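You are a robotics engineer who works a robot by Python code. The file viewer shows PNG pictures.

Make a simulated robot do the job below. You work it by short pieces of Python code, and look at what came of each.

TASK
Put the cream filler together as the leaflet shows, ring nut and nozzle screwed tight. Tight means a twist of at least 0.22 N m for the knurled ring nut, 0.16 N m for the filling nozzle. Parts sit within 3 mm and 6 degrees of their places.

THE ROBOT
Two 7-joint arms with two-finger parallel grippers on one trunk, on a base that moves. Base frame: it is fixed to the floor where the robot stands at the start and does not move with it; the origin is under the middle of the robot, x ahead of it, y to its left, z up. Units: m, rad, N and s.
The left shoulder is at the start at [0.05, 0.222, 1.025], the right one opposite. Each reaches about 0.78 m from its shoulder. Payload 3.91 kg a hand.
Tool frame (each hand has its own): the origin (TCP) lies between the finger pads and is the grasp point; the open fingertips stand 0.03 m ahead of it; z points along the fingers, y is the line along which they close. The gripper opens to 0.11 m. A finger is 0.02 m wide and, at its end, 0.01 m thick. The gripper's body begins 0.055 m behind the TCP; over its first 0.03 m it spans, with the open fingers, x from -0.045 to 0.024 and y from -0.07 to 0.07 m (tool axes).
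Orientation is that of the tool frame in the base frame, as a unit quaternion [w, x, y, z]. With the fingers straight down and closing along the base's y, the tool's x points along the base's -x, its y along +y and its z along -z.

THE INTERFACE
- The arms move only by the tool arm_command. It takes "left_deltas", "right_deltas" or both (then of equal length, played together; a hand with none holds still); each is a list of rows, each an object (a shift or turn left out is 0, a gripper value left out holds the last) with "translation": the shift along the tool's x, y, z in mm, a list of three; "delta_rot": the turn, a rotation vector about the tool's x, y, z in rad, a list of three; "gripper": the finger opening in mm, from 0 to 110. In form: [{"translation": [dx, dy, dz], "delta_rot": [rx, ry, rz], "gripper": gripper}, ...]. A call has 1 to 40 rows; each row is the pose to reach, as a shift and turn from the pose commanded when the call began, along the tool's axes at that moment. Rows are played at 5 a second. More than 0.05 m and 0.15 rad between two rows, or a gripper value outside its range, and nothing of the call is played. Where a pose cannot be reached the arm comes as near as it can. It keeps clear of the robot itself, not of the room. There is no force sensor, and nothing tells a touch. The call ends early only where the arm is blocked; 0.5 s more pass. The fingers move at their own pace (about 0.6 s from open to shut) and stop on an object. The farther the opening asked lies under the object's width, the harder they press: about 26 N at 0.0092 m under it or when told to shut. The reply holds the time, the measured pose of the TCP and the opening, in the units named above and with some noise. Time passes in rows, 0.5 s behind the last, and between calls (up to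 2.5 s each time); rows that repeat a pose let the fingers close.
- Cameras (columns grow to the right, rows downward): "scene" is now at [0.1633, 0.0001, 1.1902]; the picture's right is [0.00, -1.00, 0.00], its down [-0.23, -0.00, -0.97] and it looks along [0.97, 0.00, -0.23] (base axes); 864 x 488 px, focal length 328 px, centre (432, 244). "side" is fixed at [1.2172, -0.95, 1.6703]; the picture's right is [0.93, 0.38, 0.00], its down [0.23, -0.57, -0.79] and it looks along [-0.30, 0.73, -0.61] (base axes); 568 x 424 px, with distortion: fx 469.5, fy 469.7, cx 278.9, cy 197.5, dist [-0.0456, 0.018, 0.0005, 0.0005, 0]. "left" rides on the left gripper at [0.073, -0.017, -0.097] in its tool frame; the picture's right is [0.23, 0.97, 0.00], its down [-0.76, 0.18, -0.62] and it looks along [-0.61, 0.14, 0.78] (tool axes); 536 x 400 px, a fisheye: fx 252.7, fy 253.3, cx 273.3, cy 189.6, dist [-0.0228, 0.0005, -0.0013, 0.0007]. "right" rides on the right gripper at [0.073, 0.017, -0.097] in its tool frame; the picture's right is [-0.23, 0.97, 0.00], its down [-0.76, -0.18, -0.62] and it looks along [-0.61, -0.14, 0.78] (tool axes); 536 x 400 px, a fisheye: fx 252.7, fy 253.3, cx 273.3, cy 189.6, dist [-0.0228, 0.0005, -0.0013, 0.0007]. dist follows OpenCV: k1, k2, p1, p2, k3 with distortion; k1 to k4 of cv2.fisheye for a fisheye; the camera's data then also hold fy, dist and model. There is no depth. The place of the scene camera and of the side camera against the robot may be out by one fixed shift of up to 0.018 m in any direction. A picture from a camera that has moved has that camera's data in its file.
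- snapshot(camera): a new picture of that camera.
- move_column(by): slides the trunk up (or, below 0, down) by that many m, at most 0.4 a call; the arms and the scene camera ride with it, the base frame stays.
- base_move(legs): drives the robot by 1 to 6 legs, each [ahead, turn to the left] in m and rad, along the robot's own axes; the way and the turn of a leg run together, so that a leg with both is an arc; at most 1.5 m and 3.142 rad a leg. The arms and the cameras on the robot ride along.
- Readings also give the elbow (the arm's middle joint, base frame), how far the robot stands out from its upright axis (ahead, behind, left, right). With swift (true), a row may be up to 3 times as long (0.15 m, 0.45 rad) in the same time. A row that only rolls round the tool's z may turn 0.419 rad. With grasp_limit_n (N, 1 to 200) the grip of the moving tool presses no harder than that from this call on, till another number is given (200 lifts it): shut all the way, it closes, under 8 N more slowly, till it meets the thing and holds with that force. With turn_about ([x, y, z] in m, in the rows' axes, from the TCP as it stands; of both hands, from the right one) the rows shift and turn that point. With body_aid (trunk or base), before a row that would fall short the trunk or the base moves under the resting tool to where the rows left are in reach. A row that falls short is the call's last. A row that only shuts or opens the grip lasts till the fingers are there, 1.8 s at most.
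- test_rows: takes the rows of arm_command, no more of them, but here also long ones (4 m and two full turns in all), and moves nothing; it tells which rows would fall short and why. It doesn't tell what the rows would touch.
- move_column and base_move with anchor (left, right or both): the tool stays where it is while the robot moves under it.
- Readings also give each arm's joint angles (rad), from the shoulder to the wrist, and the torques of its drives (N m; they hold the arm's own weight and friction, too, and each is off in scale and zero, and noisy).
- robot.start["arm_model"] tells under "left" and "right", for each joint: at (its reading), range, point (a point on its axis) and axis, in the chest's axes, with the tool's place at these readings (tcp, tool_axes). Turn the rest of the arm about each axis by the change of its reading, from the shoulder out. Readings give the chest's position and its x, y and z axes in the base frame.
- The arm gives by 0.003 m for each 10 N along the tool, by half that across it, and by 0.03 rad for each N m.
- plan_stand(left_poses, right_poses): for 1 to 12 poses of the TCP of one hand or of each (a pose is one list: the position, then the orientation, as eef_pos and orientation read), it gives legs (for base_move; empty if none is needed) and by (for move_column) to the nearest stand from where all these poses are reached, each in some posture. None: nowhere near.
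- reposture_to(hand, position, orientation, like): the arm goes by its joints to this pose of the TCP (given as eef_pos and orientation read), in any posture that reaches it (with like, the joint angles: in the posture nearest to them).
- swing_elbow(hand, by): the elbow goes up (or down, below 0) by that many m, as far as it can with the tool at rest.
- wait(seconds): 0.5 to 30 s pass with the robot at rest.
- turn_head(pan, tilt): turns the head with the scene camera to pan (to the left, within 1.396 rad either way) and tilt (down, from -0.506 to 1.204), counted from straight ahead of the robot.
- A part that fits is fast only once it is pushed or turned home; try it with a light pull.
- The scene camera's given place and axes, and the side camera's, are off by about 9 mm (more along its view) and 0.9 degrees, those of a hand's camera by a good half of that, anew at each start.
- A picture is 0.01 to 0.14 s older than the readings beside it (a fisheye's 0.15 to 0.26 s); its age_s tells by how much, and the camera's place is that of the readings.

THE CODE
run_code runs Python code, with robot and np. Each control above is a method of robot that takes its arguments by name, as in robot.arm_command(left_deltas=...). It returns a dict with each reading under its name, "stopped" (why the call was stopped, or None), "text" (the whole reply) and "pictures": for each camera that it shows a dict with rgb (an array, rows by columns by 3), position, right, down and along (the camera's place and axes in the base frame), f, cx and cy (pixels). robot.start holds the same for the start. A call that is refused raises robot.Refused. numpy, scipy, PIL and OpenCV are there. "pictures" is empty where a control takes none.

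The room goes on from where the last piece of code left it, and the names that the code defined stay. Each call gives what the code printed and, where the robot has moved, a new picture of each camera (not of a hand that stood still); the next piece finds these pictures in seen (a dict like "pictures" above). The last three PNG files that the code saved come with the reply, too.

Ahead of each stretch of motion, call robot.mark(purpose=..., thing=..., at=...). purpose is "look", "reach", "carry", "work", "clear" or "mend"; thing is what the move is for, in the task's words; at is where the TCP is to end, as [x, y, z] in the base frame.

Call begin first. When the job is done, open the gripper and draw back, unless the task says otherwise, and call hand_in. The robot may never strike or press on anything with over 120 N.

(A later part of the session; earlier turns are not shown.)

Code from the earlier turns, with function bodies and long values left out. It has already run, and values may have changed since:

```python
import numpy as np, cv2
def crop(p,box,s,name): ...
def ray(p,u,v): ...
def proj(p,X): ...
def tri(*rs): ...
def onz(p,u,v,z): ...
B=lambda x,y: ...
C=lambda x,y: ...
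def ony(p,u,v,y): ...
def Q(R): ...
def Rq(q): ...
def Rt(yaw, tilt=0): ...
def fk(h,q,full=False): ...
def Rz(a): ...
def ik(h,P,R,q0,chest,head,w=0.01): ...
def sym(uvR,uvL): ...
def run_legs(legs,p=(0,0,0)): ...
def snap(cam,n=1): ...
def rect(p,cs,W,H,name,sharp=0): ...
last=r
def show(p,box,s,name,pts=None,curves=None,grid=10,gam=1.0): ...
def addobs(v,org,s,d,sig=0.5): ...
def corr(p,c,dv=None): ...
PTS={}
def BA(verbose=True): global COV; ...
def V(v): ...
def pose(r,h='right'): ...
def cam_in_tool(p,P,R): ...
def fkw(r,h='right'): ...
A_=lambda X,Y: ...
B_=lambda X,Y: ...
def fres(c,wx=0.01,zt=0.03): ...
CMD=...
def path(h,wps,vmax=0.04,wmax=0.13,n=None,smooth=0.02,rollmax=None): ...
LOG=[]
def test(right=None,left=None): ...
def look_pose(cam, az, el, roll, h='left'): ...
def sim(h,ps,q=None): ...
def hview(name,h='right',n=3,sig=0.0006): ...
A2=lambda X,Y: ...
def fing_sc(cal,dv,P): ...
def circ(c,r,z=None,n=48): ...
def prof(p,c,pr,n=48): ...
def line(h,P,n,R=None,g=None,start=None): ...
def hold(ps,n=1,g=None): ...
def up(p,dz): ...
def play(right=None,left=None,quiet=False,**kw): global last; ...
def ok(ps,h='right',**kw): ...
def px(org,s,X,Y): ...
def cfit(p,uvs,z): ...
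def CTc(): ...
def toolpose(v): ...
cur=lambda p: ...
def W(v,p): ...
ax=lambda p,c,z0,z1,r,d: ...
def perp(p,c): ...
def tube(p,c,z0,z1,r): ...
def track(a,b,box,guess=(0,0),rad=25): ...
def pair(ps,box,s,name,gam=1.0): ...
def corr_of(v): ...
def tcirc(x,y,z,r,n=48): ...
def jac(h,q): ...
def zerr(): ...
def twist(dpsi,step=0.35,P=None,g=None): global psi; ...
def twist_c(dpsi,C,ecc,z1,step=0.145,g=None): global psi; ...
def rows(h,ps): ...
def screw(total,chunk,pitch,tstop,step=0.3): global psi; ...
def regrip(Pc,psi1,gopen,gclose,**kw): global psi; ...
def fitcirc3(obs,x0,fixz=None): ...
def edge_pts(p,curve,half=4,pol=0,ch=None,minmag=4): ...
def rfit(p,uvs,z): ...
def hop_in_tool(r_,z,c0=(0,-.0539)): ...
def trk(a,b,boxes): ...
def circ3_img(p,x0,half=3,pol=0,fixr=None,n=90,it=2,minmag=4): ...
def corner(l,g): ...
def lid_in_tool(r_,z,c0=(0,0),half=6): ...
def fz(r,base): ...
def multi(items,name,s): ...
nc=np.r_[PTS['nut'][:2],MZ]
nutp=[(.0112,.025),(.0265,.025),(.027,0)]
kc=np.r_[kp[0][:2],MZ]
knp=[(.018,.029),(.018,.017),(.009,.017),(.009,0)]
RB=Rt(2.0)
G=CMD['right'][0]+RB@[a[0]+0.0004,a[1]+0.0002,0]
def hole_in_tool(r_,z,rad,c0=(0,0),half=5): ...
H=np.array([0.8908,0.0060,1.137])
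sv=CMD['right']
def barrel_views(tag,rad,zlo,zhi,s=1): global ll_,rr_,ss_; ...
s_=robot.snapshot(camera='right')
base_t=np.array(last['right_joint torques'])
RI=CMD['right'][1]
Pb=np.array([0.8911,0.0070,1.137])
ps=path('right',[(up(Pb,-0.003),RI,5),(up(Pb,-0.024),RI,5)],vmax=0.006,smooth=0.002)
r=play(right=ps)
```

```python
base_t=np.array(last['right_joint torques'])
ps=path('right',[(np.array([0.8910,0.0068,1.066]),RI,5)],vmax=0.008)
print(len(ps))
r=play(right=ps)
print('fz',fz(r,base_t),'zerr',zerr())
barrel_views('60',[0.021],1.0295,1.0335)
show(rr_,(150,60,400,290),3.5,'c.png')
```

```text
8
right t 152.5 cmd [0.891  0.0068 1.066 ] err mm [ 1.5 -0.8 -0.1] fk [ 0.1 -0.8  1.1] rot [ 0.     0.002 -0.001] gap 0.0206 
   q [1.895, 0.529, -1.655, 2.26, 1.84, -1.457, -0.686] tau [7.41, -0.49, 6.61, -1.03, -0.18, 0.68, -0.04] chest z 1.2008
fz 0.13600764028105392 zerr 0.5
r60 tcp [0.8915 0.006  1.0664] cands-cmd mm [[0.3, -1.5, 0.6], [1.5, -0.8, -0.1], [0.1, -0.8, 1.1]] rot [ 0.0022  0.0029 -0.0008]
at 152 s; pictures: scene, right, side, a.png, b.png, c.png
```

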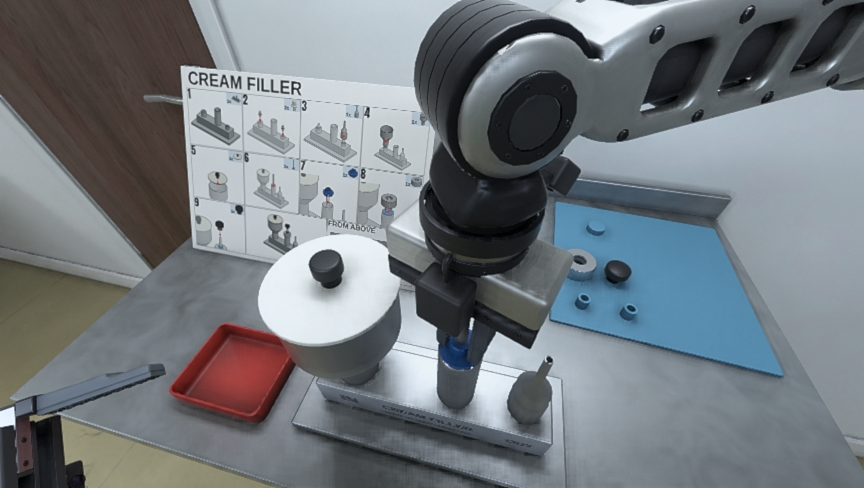

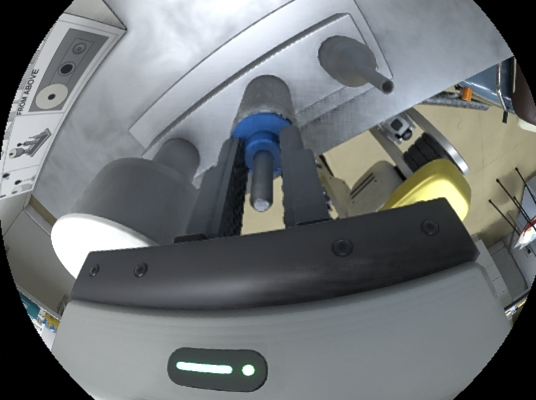

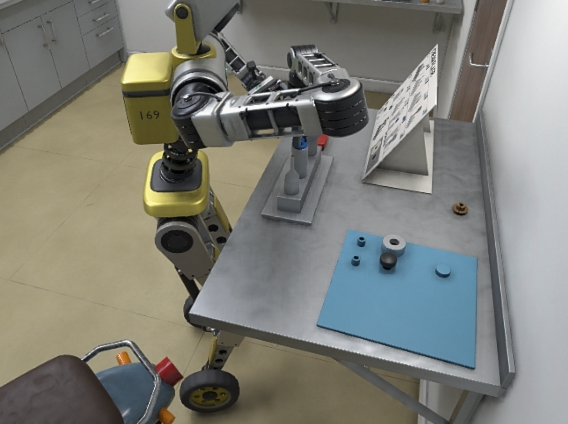

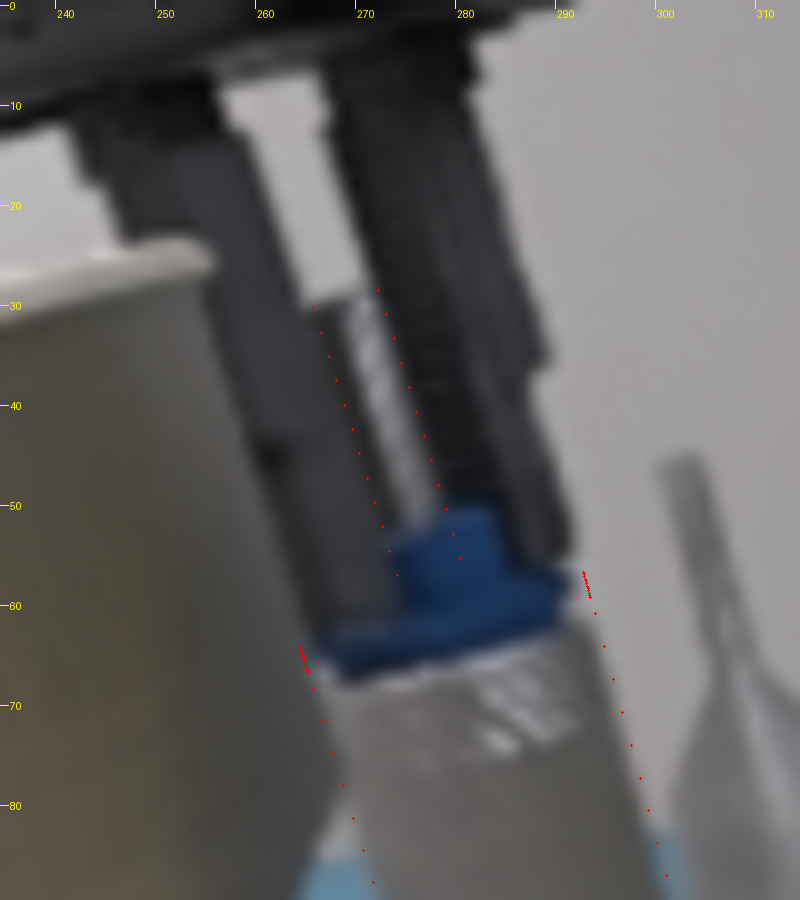

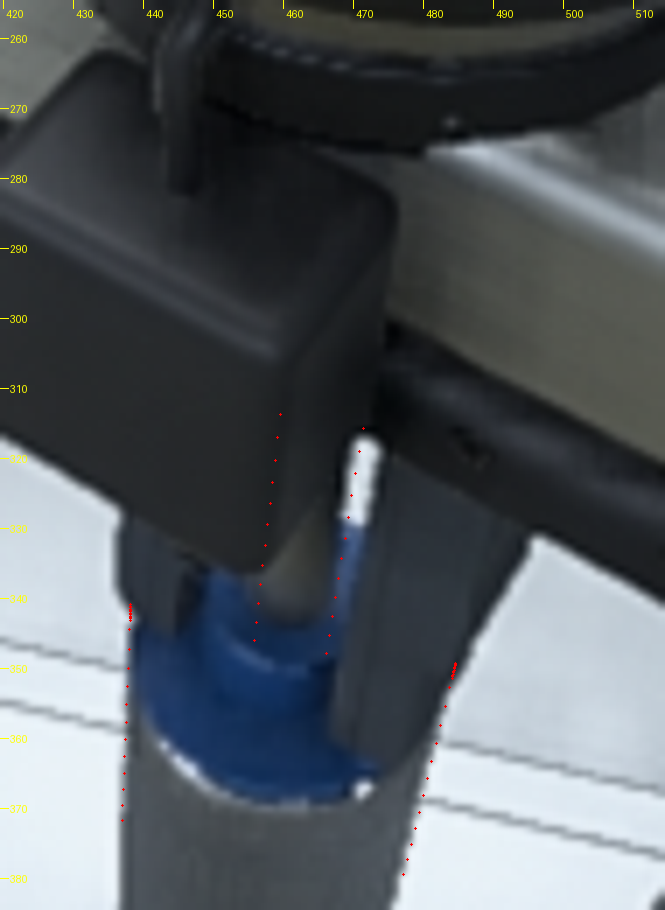

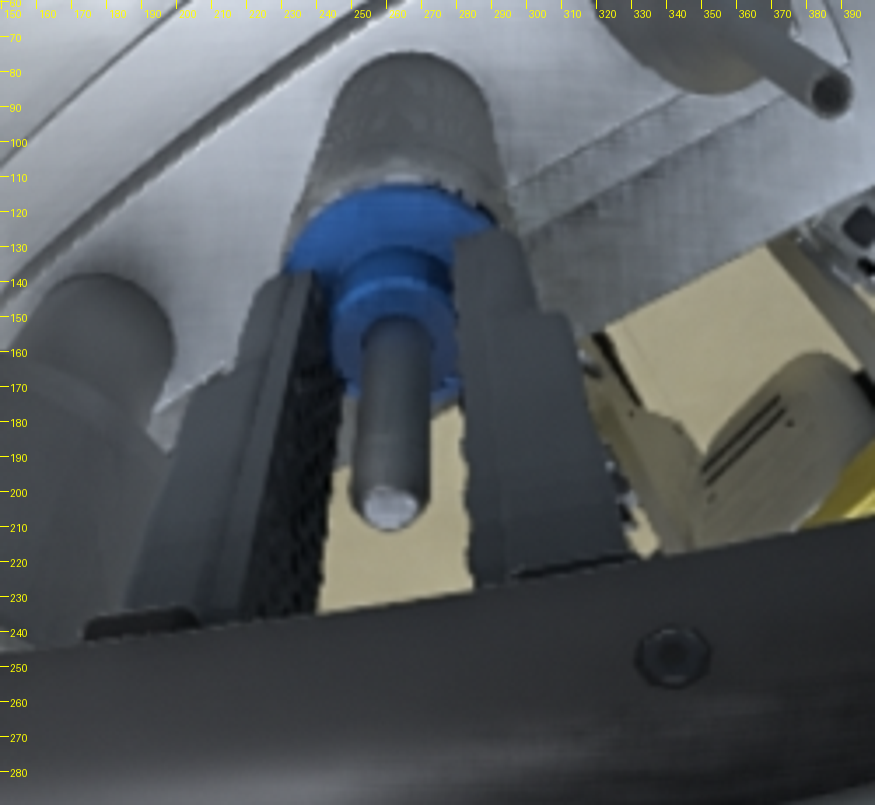

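```python
robot.mark(purpose='work',thing='guide bush',at=[0.8908,0.0063,1.060])
ps=path('right',[(np.array([0.8908,0.0063,1.060]),RI,5)],vmax=0.003)
print(len(ps))
r=play(right=ps)
print('fz',fz(r,base_t),'zerr',zerr())
barrel_views('61',[0.021],1.0272,1.031)
show(rr_,(150,60,400,290),3.5,'c.png')
```

```text
4
right t 153.5 cmd [0.8908 0.0063 1.06  ] err mm [0.4 0.6 4.6] fk [-0.4 -0.4  5.2] rot [ 0.     0.    -0.001] gap 0.0206 
   q [1.89, 0.525, -1.658, 2.262, 1.831, -1.456, -0.681] tau [5.53, -1.69, 4.0, -0.12, 0.12, 1.05, -0.04] chest z 1.2011
fz 9.949377007506701 zerr 4.9
r61 tcp [0.8909 0.0064 1.0647] cands-cmd mm [[0.2, 0.0, 4.4], [0.4, 0.6, 4.6], [-0.4, -0.4, 5.2]] rot [-0.0005 -0.0014 -0.0014]
at 153 s; pictures: scene, side, a.png, b.png, c.png
```

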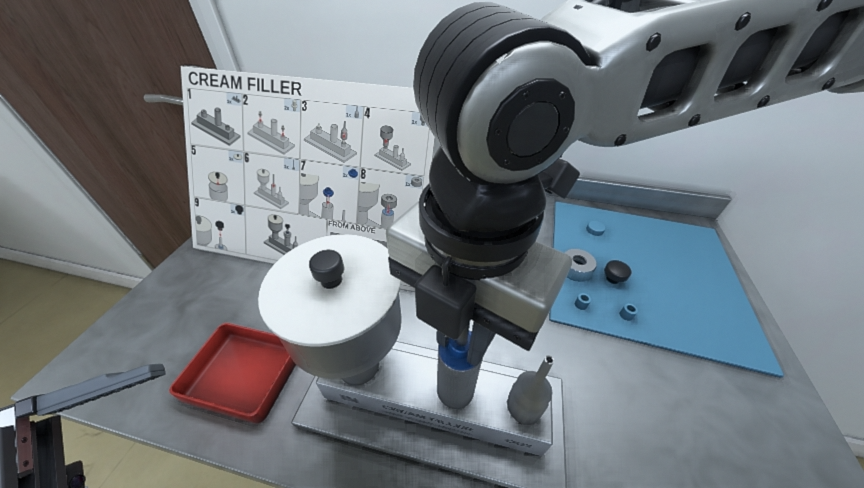

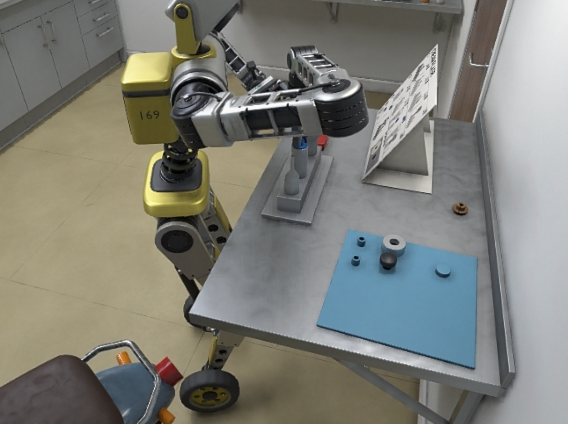

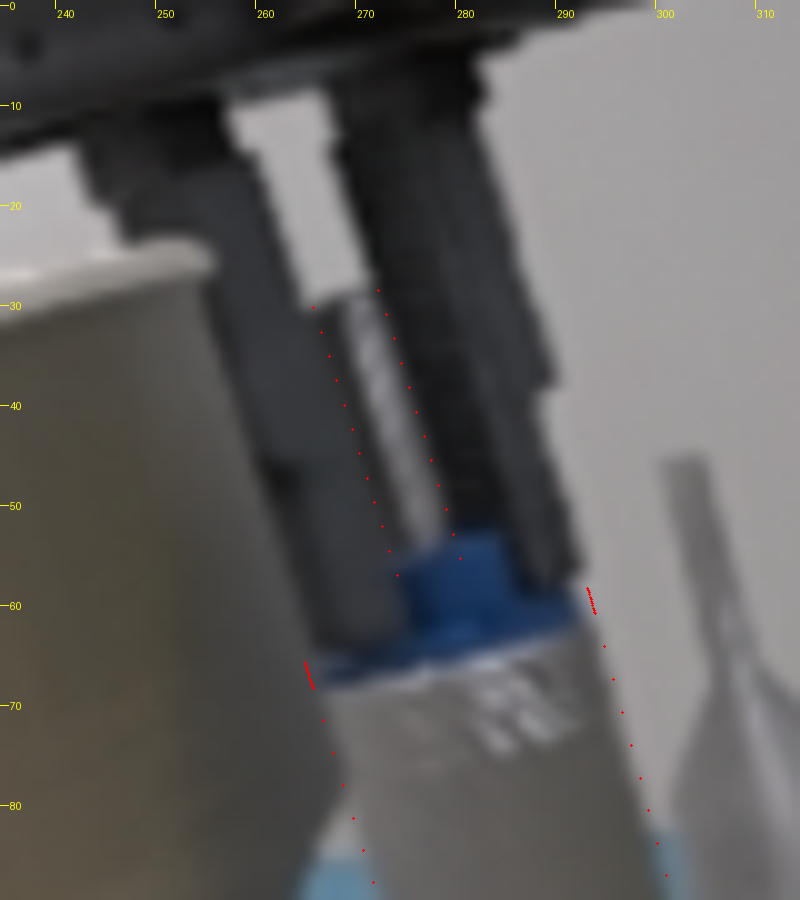

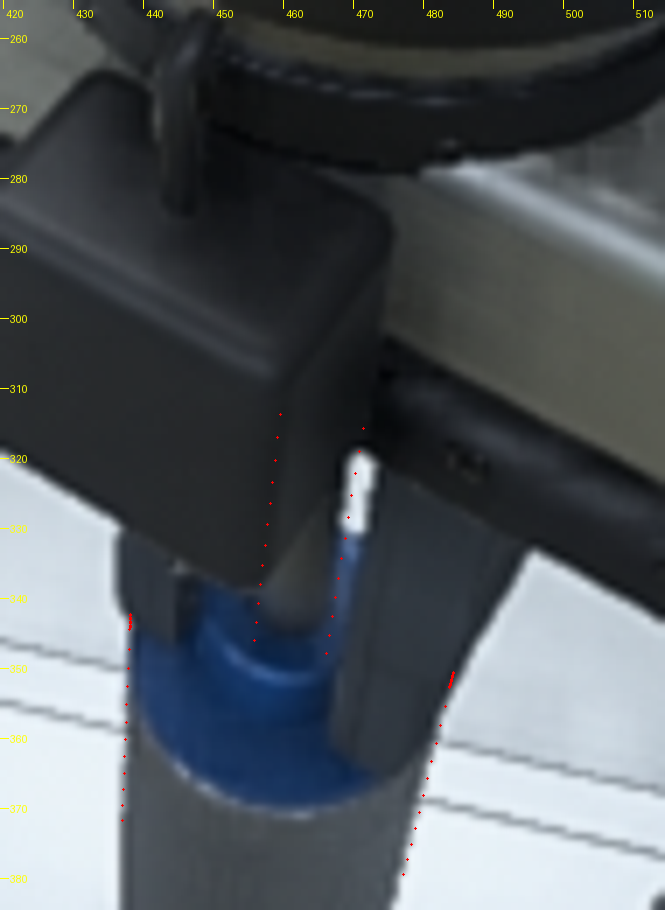

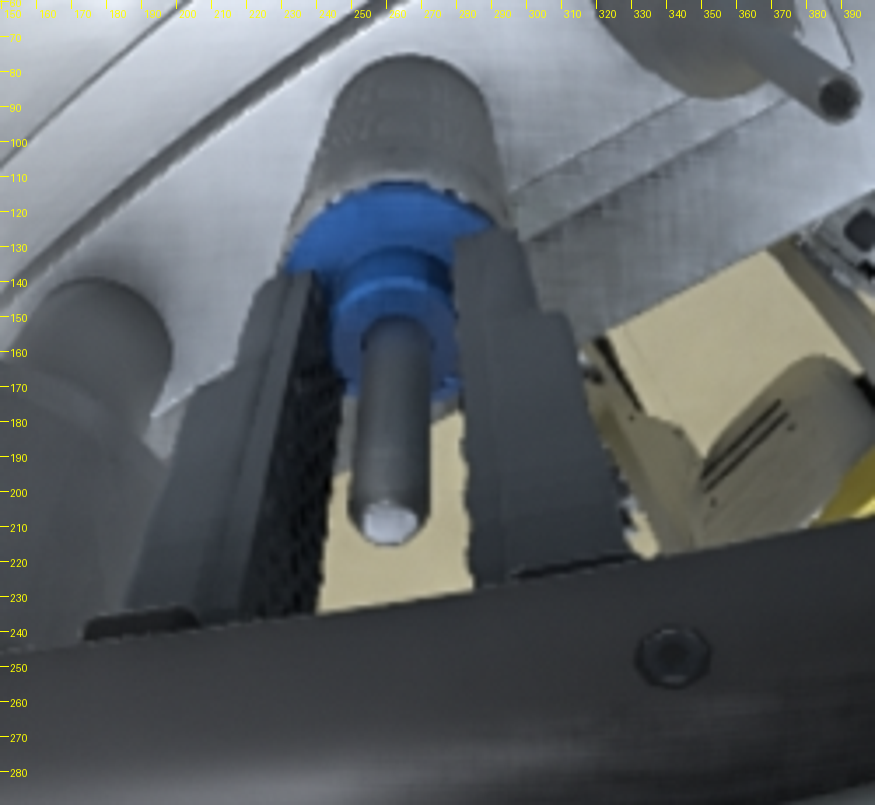

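```python
print(nc,kc)
P0=CMD['right'][0].copy()
RN=Rt(4.71)
Pn=np.array([1.1772,-0.1216,0.975])
def nutpath():
    save=list(CMD['right'])
    pre=[(up(P0,0.0045),RI,22),(up(P0,0.005),RI,36)]
    CMD['right']=list(pre[-1])
    ps=path('right',[(up(P0,0.065),RI,36),(np.array([0.93,-0.012,1.14]),Rt(3.1),45),(np.array([1.06,-0.07,1.10]),Rt(3.95),70),(np.array([1.165,-0.117,1.02]),Rt(4.6),76),(Pn,RN,76)],vmax=0.035,wmax=0.13,smooth=0.01)
    CMD['right']=save
    return pre+ps
ps=nutpath(); print(len(ps))
for p in ps: print(p[0], round(float(np.arctan2(-p[1][1,0],-p[1][0,0])%(2*np.pi)),2), round(p[2]))
t=robot.test_rows(right_deltas=rows('right',ps)); print(t['text'])
```

```text
[ 1.1773 -0.1215  0.885 ] [ 1.1775 -0.1802  0.885 ]
20
[0.8908 0.0063 1.0645] 2.9 22
[0.8908 0.0063 1.065 ] 2.9 36
[0.8908 0.0063 1.0764] 2.9 36
[0.8909 0.0062 1.1076] 2.9 36
[0.9033 0.0005 1.1296] 2.96 39
[ 0.9276 -0.0109  1.138 ] 3.09 45
[ 0.9479 -0.02    1.1345] 3.22 48
[ 0.9674 -0.0287  1.1285] 3.34 52
[ 0.9868 -0.0373  1.1225] 3.47 56
[ 1.0062 -0.046   1.1165] 3.6 60
[ 1.0257 -0.0547  1.1106] 3.73 63
[ 1.0451 -0.0634  1.1046] 3.85 67
[ 1.0648 -0.0722  1.096 ] 3.98 70
[ 1.0853 -0.0813  1.0807] 4.11 71
[ 1.1059 -0.0905  1.0651] 4.23 73
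[ 1.1264 -0.0997  1.0494] 4.36 74
[ 1.1469 -0.1089  1.0338] 4.49 75
[ 1.1653 -0.117   1.0149] 4.61 76
[ 1.1742 -0.1205  0.986 ] 4.68 76
[ 1.1772 -0.1216  0.975 ] 4.71 76
right hand would fall short: row 16, 17, 18, 19, 20 (row 16: joint 7 at its end (1 is at the shoulder); short by 0.006 m and 0.035 rad; another posture of the arm reaches the last pose; with body_aid the robot looks for a place from which the rows are in reach)
at 153 s; pictures: scene, side
```

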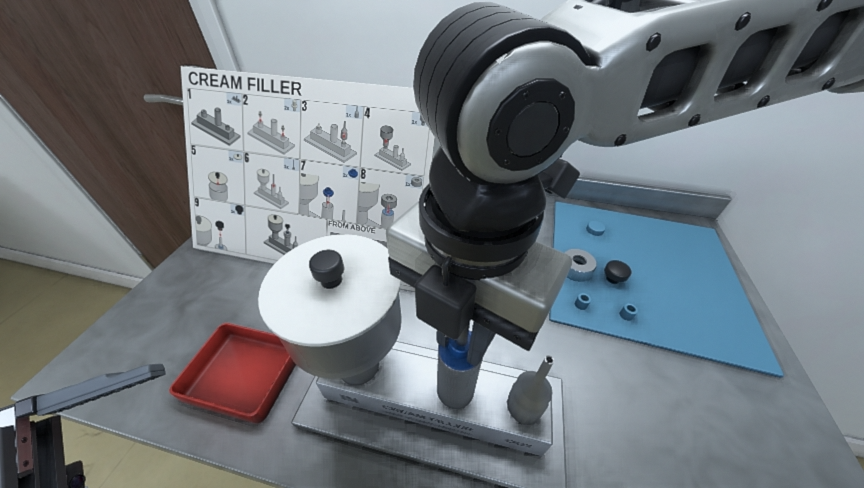

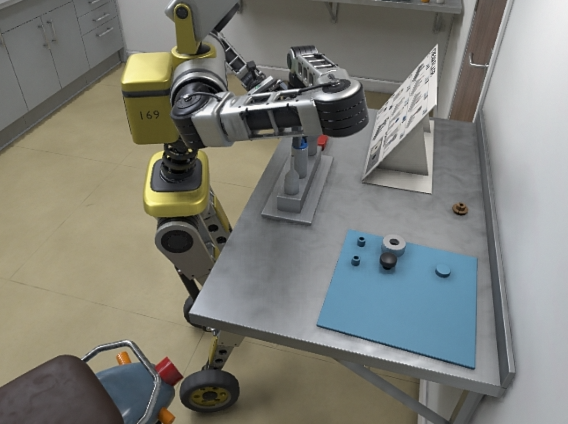

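```python
def nutpath(pn):
    save=list(CMD['right'])
    pre=[(up(P0,0.0045),RI,22),(up(P0,0.005),RI,36)]
    CMD['right']=list(pre[-1])
    ps=path('right',[(up(P0,0.065),RI,36),(np.array([0.93,-0.012,1.14]),Rt(3.0),45),(np.array([1.06,-0.07,1.10]),Rt(3.0+(pn-3)*0.55),70),(np.array([1.165,-0.117,1.02]),Rt(pn-0.08),74),(Pn,Rt(pn),74)],vmax=0.035,wmax=0.13,smooth=0.01)
    CMD['right']=save
    return pre+ps
for pn in (4.2,4.1,4.0,3.9):
    ps=nutpath(pn); ex=[(up(Pn,-0.026),Rt(pn),74),(up(Pn,-0.052),Rt(pn),74)]
    t=robot.test_rows(right_deltas=rows('right',ps+ex)); print(pn,len(ps),t['text'])
for h,P,R,r in LOG:
    if h=='right' and P[0]>1.1 and P[2]<0.99: print(P,round(float(np.arctan2(-R[1,0],-R[0,0])%(2*np.pi)),2),r['right_joint angles'],r['robot x, y, heading'])
```

```text
4.2 18 right hand would fall short: row 17, 18, 19, 20 (row 17: joint 7 at its end (1 is at the shoulder); short by 0.016 m and 0.035 rad; another posture of the arm reaches the last pose; with body_aid the robot looks for a place from which the rows are in reach)
4.1 17 every row is in reach
4.0 17 every row is in reach
3.9 17 every row is in reach
[ 1.1048 -0.1335  0.941 ] 0.5 [1.869, 1.077, -2.169, 1.937, 1.585, -1.208, 0.826] [0.6127, -0.0706, 0.511]
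[ 1.1048 -0.1335  0.986 ] 0.5 [1.953, 1.107, -2.108, 1.958, 1.656, -1.328, 0.805] [0.6127, -0.0706, 0.511]
[ 1.1082 -0.198   0.941 ] 0.8 [1.834, 1.307, -2.112, 1.974, 1.52, -1.283, 0.363] [0.6127, -0.0706, 0.511]
[ 1.1082 -0.198   0.941 ] 0.8 [1.834, 1.307, -2.112, 1.976, 1.522, -1.285, 0.363] [0.6127, -0.0706, 0.511]
[ 1.3135 -0.3498  0.9424] 2.0 [1.541, 1.014, -1.871, 0.665, 1.822, -1.363, -1.862] [0.6127, -0.0706, 0.511]
[ 1.3135 -0.3498  0.9424] 2.0 [1.541, 1.014, -1.871, 0.665, 1.822, -1.363, -1.862] [0.6127, -0.0706, 0.511]
[ 1.214 -0.293  0.975] 2.3 [1.538, 1.36, -1.641, 1.506, 1.569, -1.466, -1.637] [0.6127, -0.0706, 0.511]
[ 1.228  -0.3083  0.932 ] 2.3 [1.506, 1.321, -1.747, 1.388, 1.599, -1.332, -1.721] [0.6127, -0.0706, 0.511]
[ 1.2348 -0.3138  0.9315] 2.3 [1.499, 1.309, -1.742, 1.344, 1.607, -1.33, -1.752] [0.6127, -0.0706, 0.511]
[ 1.2348 -0.3138  0.9315] 2.3 [1.499, 1.309, -1.742, 1.346, 1.607, -1.332, -1.752] [0.6127, -0.0706, 0.511]
[ 1.3189 -0.2709  0.965 ] 2.0 [1.536, 0.93, -1.716, 0.761, 1.684, -1.435, -1.665] [0.6127, -0.0706, 0.511]
[ 1.3205 -0.2722  0.9305] 2.0 [1.454, 0.897, -1.698, 0.696, 1.695, -1.374, -1.7] [0.6127, -0.0706, 0.511]
[ 1.3205 -0.2722  0.9305] 2.0 [1.452, 0.897, -1.698, 0.696, 1.695, -1.374, -1.7] [0.6127, -0.0706, 0.511]
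at 153 s; pictures: scene, side
```

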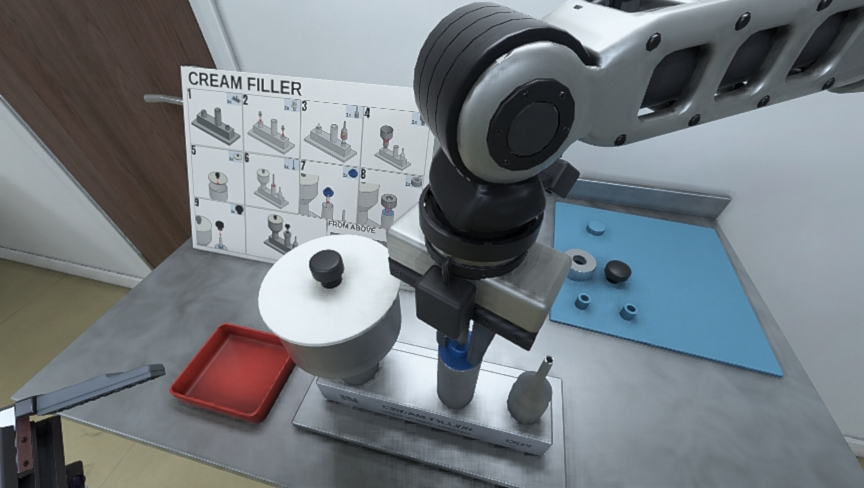

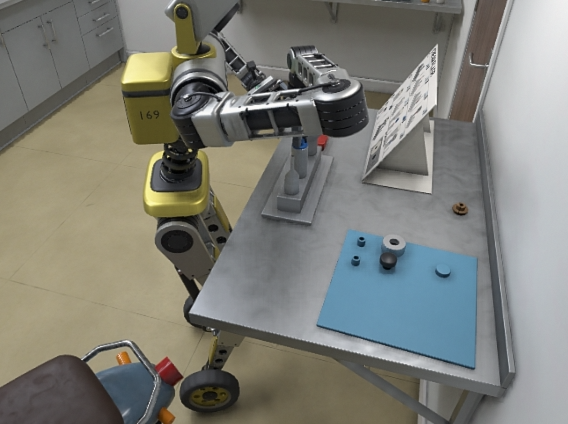

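```python
robot.mark(purpose='clear',thing='guide bush',at=up(P0,0.068).tolist())
save=list(CMD['right'])
pre=[(up(P0,0.0045),RI,22),(up(P0,0.005),RI,36)]
CMD['right']=list(pre[-1]); ps=pre+path('right',[(up(P0,0.068),RI,36)],vmax=0.03); CMD['right']=save
r=play(right=ps)
RN=Rt(3.95); Pn=np.array([1.1772,-0.1216,0.962])
robot.mark(purpose='reach',thing='ring nut',at=[1.1772,-0.1216,0.923])
ps=path('right',[(np.array([0.95,-0.02,1.132]),Rt(3.1),48),(np.array([1.07,-0.074,1.09]),Rt(3.55),70),(np.array([1.168,-0.118,1.01]),Rt(3.88),72),(Pn,RN,72)],vmax=0.035,wmax=0.13,smooth=0.01)
assert ok(ps)
r=play(right=ps)
rr_=hview('r62'); ll_=snap('left',6); ss_=snap('scene',4)
print(nutp,knp)
show(rr_,(150,20,400,230),4,'c.png',curves=prof(V('r62'),nc,nutp)+prof(V('r62'),kc,knp))
show(W('l2',ll_),(235,0,315,90),10,'a.png')
show(W('sc2',ss_),(420,285,515,415),7,'b.png')
```

```text
right t 155.1 cmd [0.8908 0.0063 1.128 ] err mm [-0.6 -0.4  0.1] fk [-1.3 -0.6 -0.1] rot [ 0.     0.    -0.001] gap 0.0359 
   q [2.012, 0.534, -1.538, 2.19, 2.028, -1.56, -0.73] tau [7.97, -0.13, 6.53, -1.89, 0.03, -0.09, -0.07] chest z 1.1982
right t 158.0 cmd [ 1.1772 -0.1216  0.962 ] err mm [-1.2  0.2 -0.4] fk [-1.1  0.3 -1.3] rot [ 0.     0.    -0.003] gap 0.0718 
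   q [1.532, 1.014, -1.677, 1.611, 1.545, -1.431, -2.838] tau [9.29, 0.41, 7.71, 0.25, -0.1, -0.07, -0.04] chest z 1.1997
r62 tcp [ 1.1765 -0.1218  0.961 ] cands-cmd mm [[-0.6, -1.3, -2.3], [-1.2, 0.2, -0.4], [-1.1, 0.3, -1.3]] rot [-0.0009 -0.0009 -0.0015]
[(0.0112, 0.025), (0.0265, 0.025), (0.027, 0)] [(0.018, 0.029), (0.018, 0.017), (0.009, 0.017), (0.009, 0)]
at 158 s; pictures: scene, right, side, c.png, a.png, b.png
```

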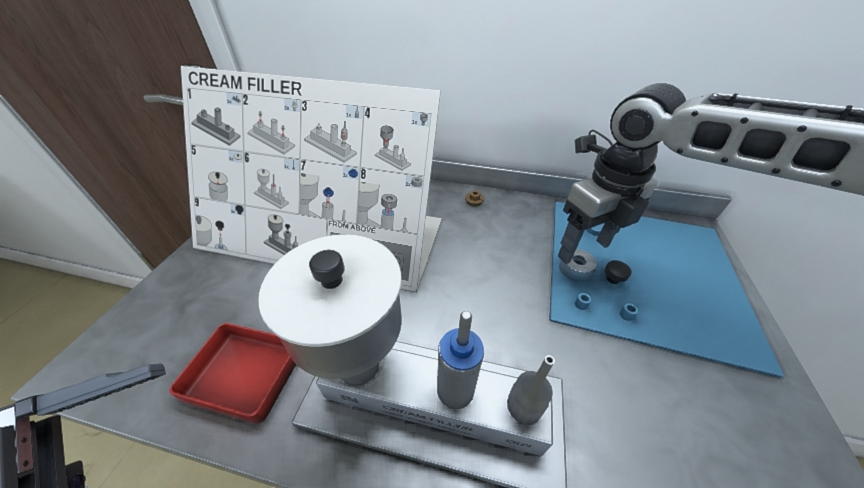

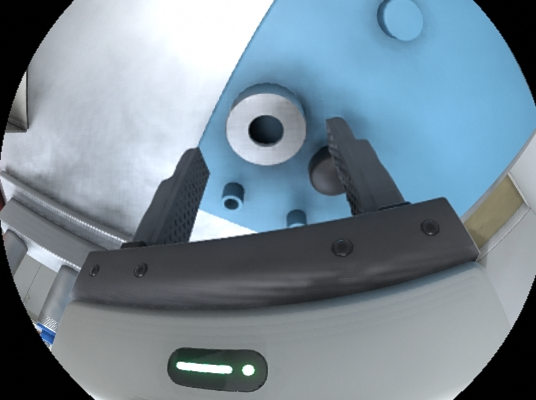

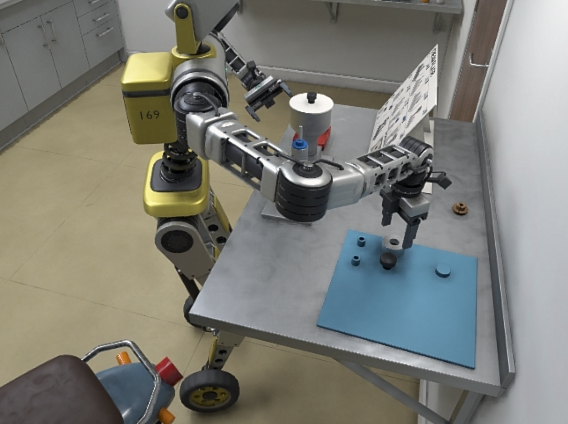

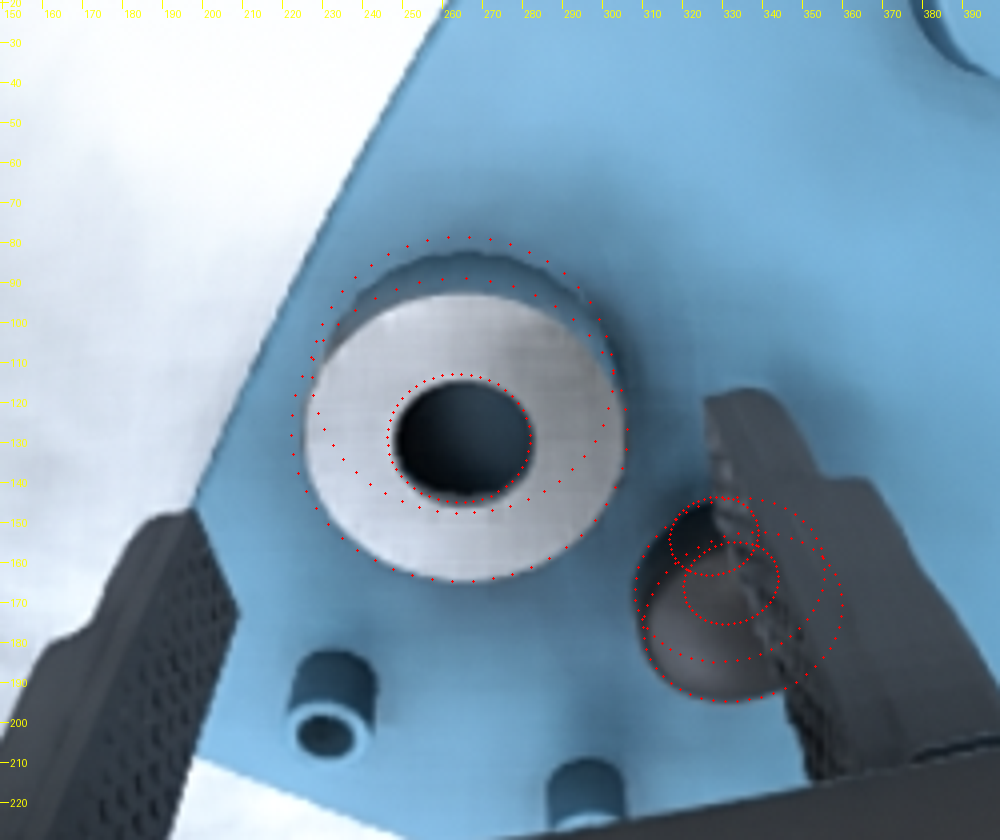

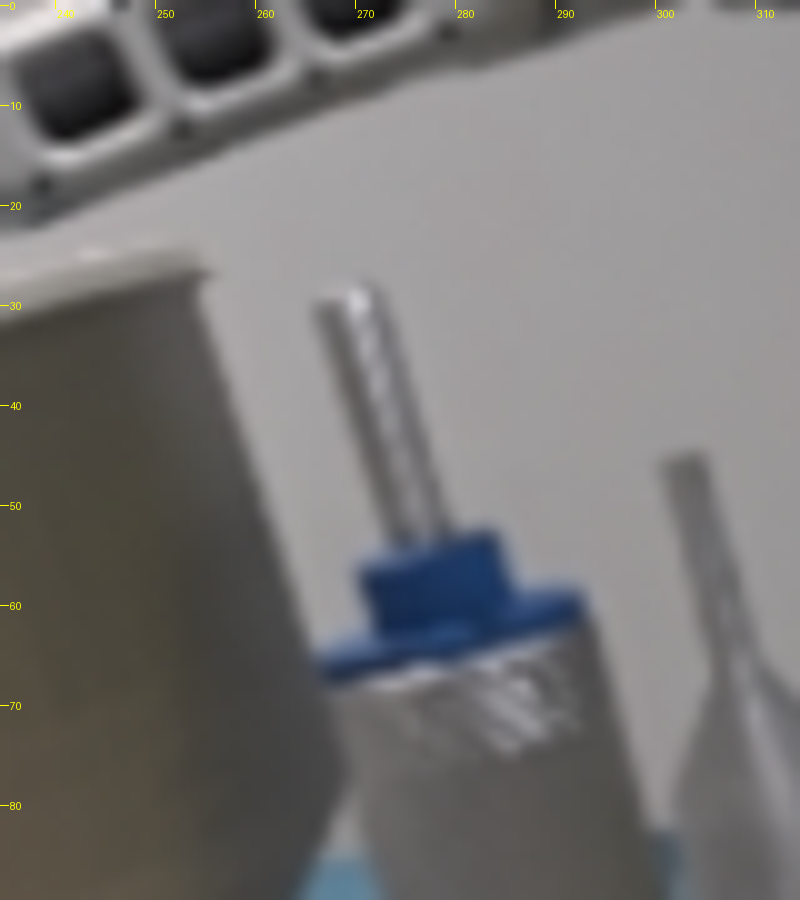

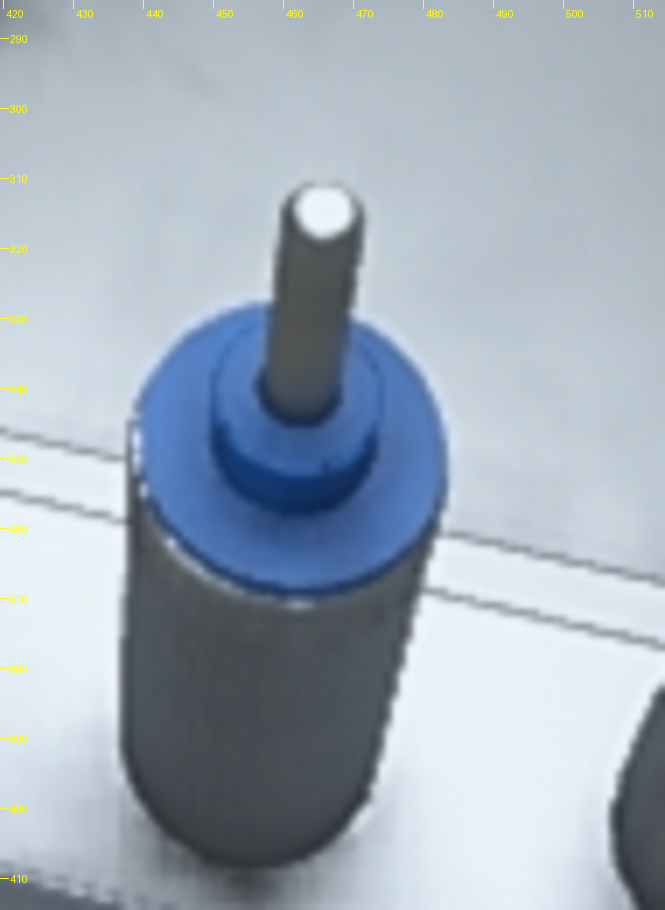

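```python
for z in (0.049,0.051,0.053):
    print(z,hole_in_tool(rr_,z,0.0112,(-0.001,0.0005),4), hole_in_tool(rr_,z,0.0255,(-0.001,0.0005),4))
# triangulate with head + side
s2=snap('side',6)
show(W('sd1',s2),(370,220,420,280),14,'a.png',curves=prof(V('sd1'),nc,nutp,24)+prof(V('sd1'),kc,knp,24))
show(W('sc2',ss_),(550,240,640,300),10,'b.png',curves=prof(V('sc2'),nc,nutp,24)+prof(V('sc2'),kc,knp,24))
```

```text
0.049 (array([0.0006, 0.0012, 0.049 ]), np.float64(0.010987001838450952), 60, 60) (array([-0.001, -0.001,  0.049]), np.float64(0.02446201683197111), 13, 21)
0.051 (array([-0.0003,  0.0009,  0.051 ]), np.float64(0.011128577614163073), 60, 60) (array([-0.0019, -0.0006,  0.051 ]), np.float64(0.02552642797023629), 11, 22)
0.053 (array([-0.0013,  0.0006,  0.053 ]), np.float64(0.011283262963508477), 59, 60) (array([-0.0024, -0.0012,  0.053 ]), np.float64(0.025667881446228977), 12, 20)
at 158 s; pictures: a.png, b.png
```

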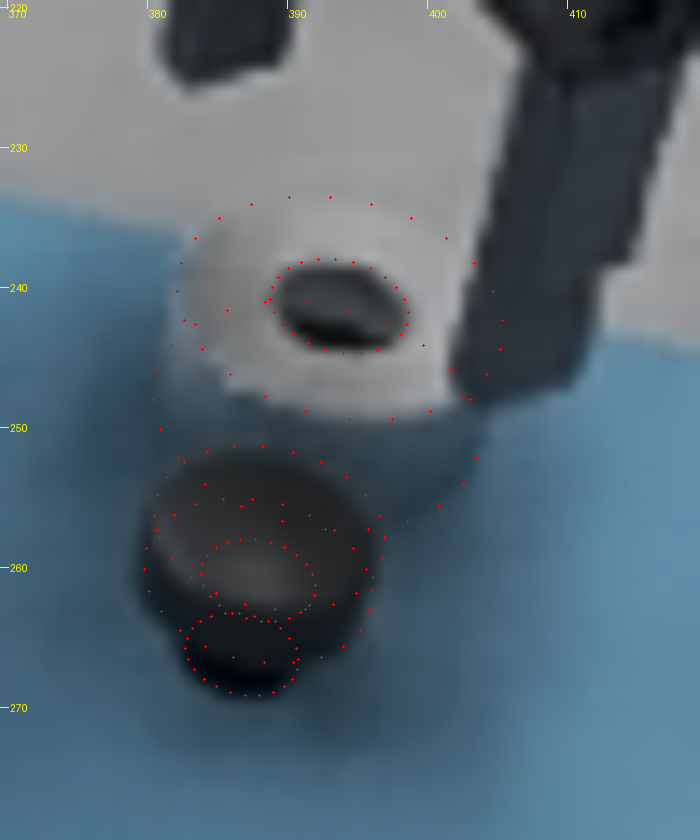

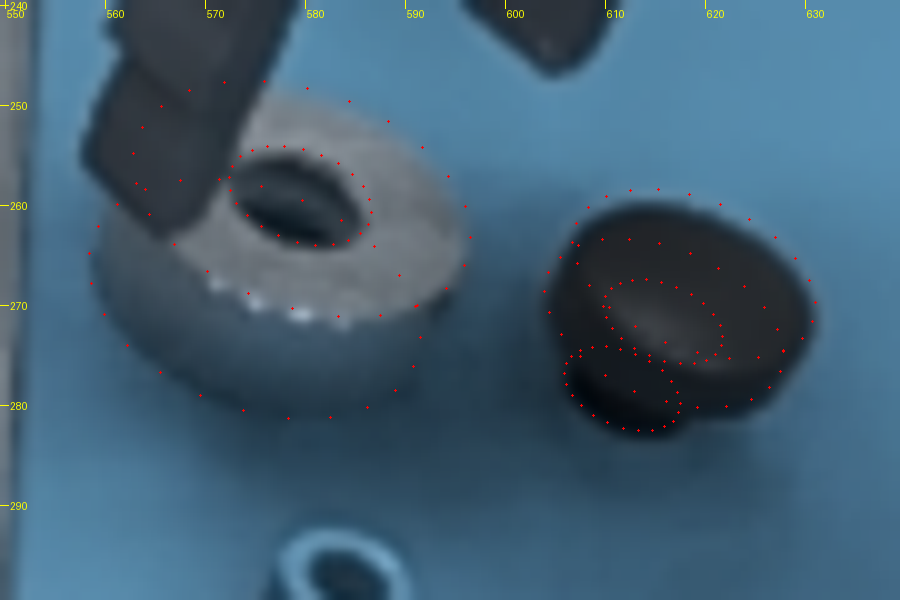

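```python
Pg=Pn+RN@np.array([0.0002,0.0008,0]); Pg[2]=0.9225
ps=path('right',[(Pg,RN,62)],vmax=0.016)
r=play(right=ps)
r63=hview('r63')
for z in (0.011,0.013,0.015):
    print(z,hole_in_tool(r63,z,0.0112,(-0.001,0.0),5))
show(r63,(150,80,400,290),4,'c.png',curves=[tcirc(-0.001,0,0.013,0.0112),tcirc(-0.001,0,0.013,0.0255)])
```

```text
right t 159.2 cmd [ 1.1779 -0.122   0.9225] err mm [0.4 0.  0.7] fk [-1.1  0.4 -0.6] rot [-0.001 -0.003 -0.005] gap 0.0627 
   q [1.454, 0.993, -1.695, 1.576, 1.503, -1.351, -2.843] tau [9.01, 1.66, 7.57, 0.4, -0.11, 0.14, -0.09] chest z 1.1997
r63 tcp [ 1.1775 -0.1222  0.9226] cands-cmd mm [[-0.9, -1.0, 0.4], [0.4, 0.0, 0.7], [-1.1, 0.4, -0.6]] rot [-0.0002  0.0012 -0.0029]
0.011 (array([ 0.0001, -0.001 ,  0.011 ]), np.float64(0.011038100844547696), 59, 60)
0.013 (array([-0.0011, -0.0014,  0.013 ]), np.float64(0.011247126159782832), 58, 60)
0.015 (array([-0.0024, -0.0018,  0.015 ]), np.float64(0.011472450252584844), 58, 60)
at 159 s; pictures: scene, right, side, c.png
```

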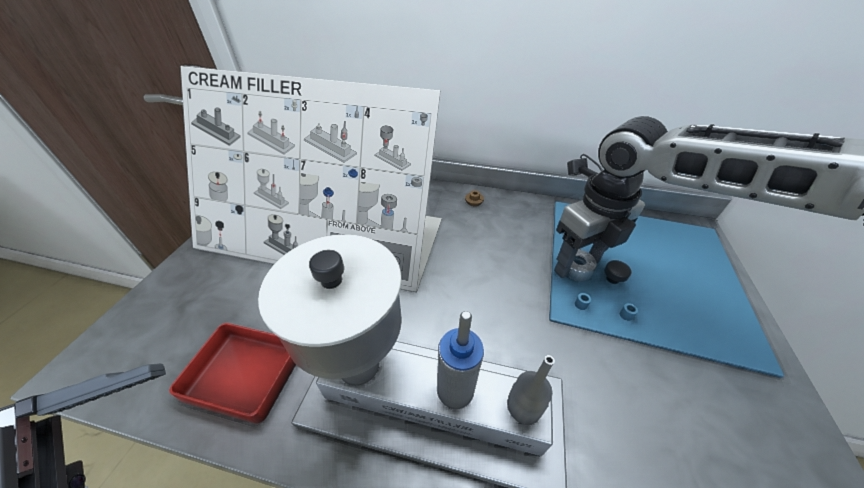

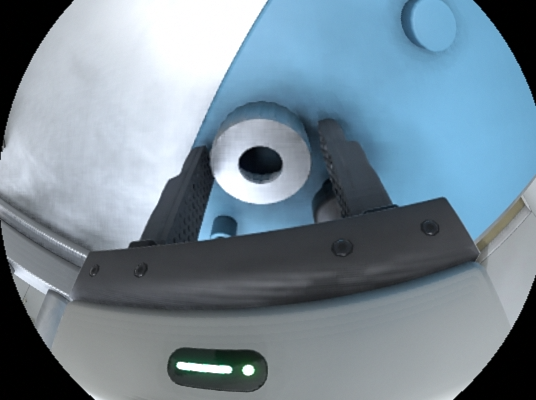

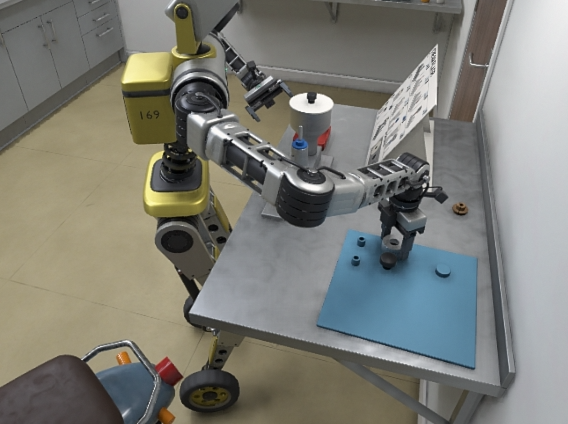

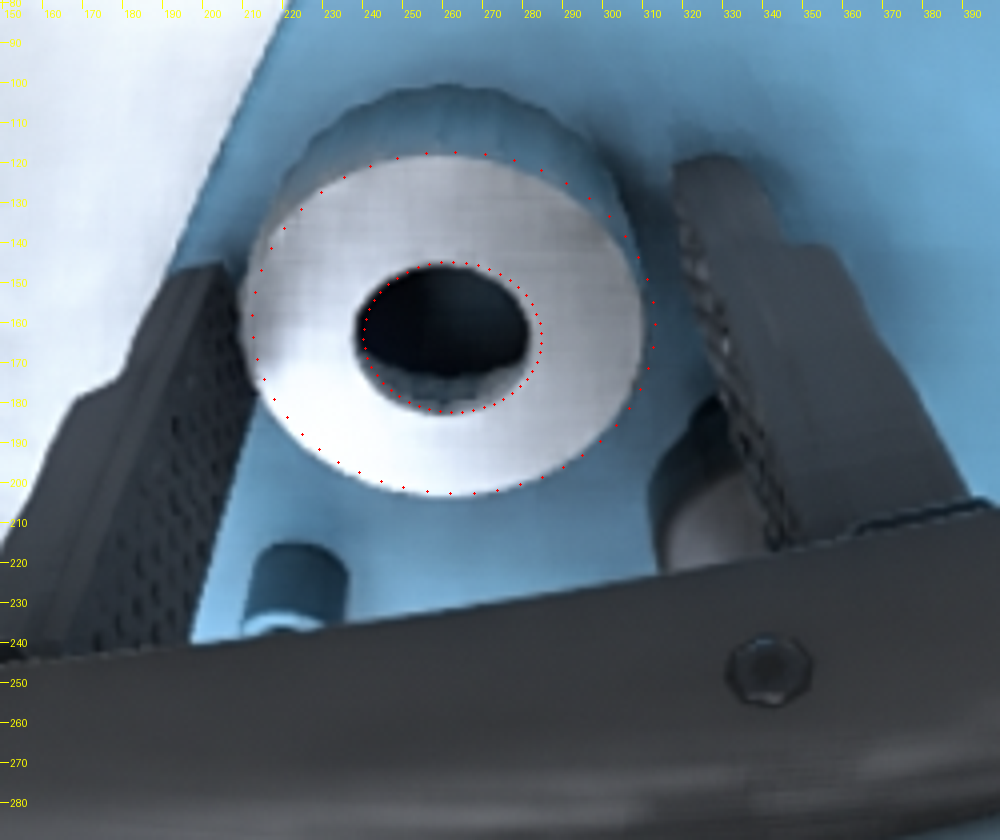

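```python
Pg2=Pg+RN@np.array([0,-0.001,0])
ps=[(Pg2,RN,54),(Pg2,RN,38),(Pg2,RN,38)]
r=play(right=ps)
r64=hview('r64')
for z in (0.011,0.013,0.015):
    print(z,hole_in_tool(r64,z,0.0112,(-0.001,0.0),5))
show(r64,(150,80,400,290),4,'c.png',curves=[tcirc(-0.001,0,0.013,0.0112),tcirc(-0.001,0,0.013,0.0255),tcirc(-0.001,0,0.0375,0.0255)])
# test the carry
Pb=np.array([0.8906,0.0066,1.132]); RB=Rt(4.9)
def carry():
    return path('right',[(up(Pg2,0.05),RN,38),(np.array([1.14,-0.105,1.06]),Rt(4.05),38),(np.array([1.02,-0.052,1.14]),Rt(4.5),38),(np.array([0.92,-0.006,1.15]),Rt(4.83),38),(np.array([0.8906,0.0066,1.146]),RB,38),(Pb,RB,38)],vmax=0.03,wmax=0.12,smooth=0.008)
ps=carry(); print(len(ps))
for p in ps: print(p[0], round(float(np.arctan2(-p[1][1,0],-p[1][0,0])%(2*np.pi)),2))
print(robot.test_rows(right_deltas=rows('right',ps+[(up(Pb,-0.04),RB,38),(up(Pb,-0.08),RB,38)]))['text'])
```

```text
right t 160.2 cmd [ 1.1772 -0.1213  0.9225] err mm [ 0.6 -0.2 -0.3] fk [-0.7  0.7 -0.9] rot [ 0.     0.    -0.005] gap 0.0528 
   q [1.452, 0.991, -1.693, 1.576, 1.503, -1.351, -2.841] tau [9.49, 1.05, 7.73, 0.85, 0.0, 0.08, -0.05] chest z 1.1997
r64 tcp [ 1.1771 -0.1215  0.9223] cands-cmd mm [[-0.3, -1.1, 0.3], [0.6, -0.2, -0.3], [-0.7, 0.7, -0.9]] rot [ 0.      0.0012 -0.0031]
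0.011 (array([-0.0014,  0.0001,  0.011 ]), np.float64(0.011242165644231429), 59, 60)
0.013 (array([-0.0027, -0.0003,  0.013 ]), np.float64(0.01144558495505928), 60, 60)
0.015 (array([-0.0038, -0.0006,  0.015 ]), np.float64(0.011575203492608953), 51, 60)
17
[ 1.1772 -0.1213  0.9323] 3.95
[ 1.1771 -0.1213  0.9593] 3.95
[ 1.1709 -0.1185  0.9873] 3.97
[ 1.1595 -0.1136  1.014 ] 4.0
[ 1.1482 -0.1086  1.0408] 4.03
[ 1.1333 -0.102   1.0641] 4.07
[ 1.1105 -0.092   1.0797] 4.16
[ 1.0875 -0.0818  1.095 ] 4.25
[ 1.0645 -0.0716  1.1104] 4.33
[ 1.0414 -0.0615  1.1257] 4.42
[ 1.0179 -0.051   1.1392] 4.51
[ 0.9915 -0.0389  1.1428] 4.59
[ 0.9648 -0.0266  1.1455] 4.68
[ 0.9382 -0.0144  1.1482] 4.77
[ 0.9114 -0.0023  1.1487] 4.85
[0.892  0.006  1.1405] 4.9
[0.8906 0.0066 1.132 ] 4.9
every row is in reach
at 160 s; pictures: scene, right, side, c.png
```

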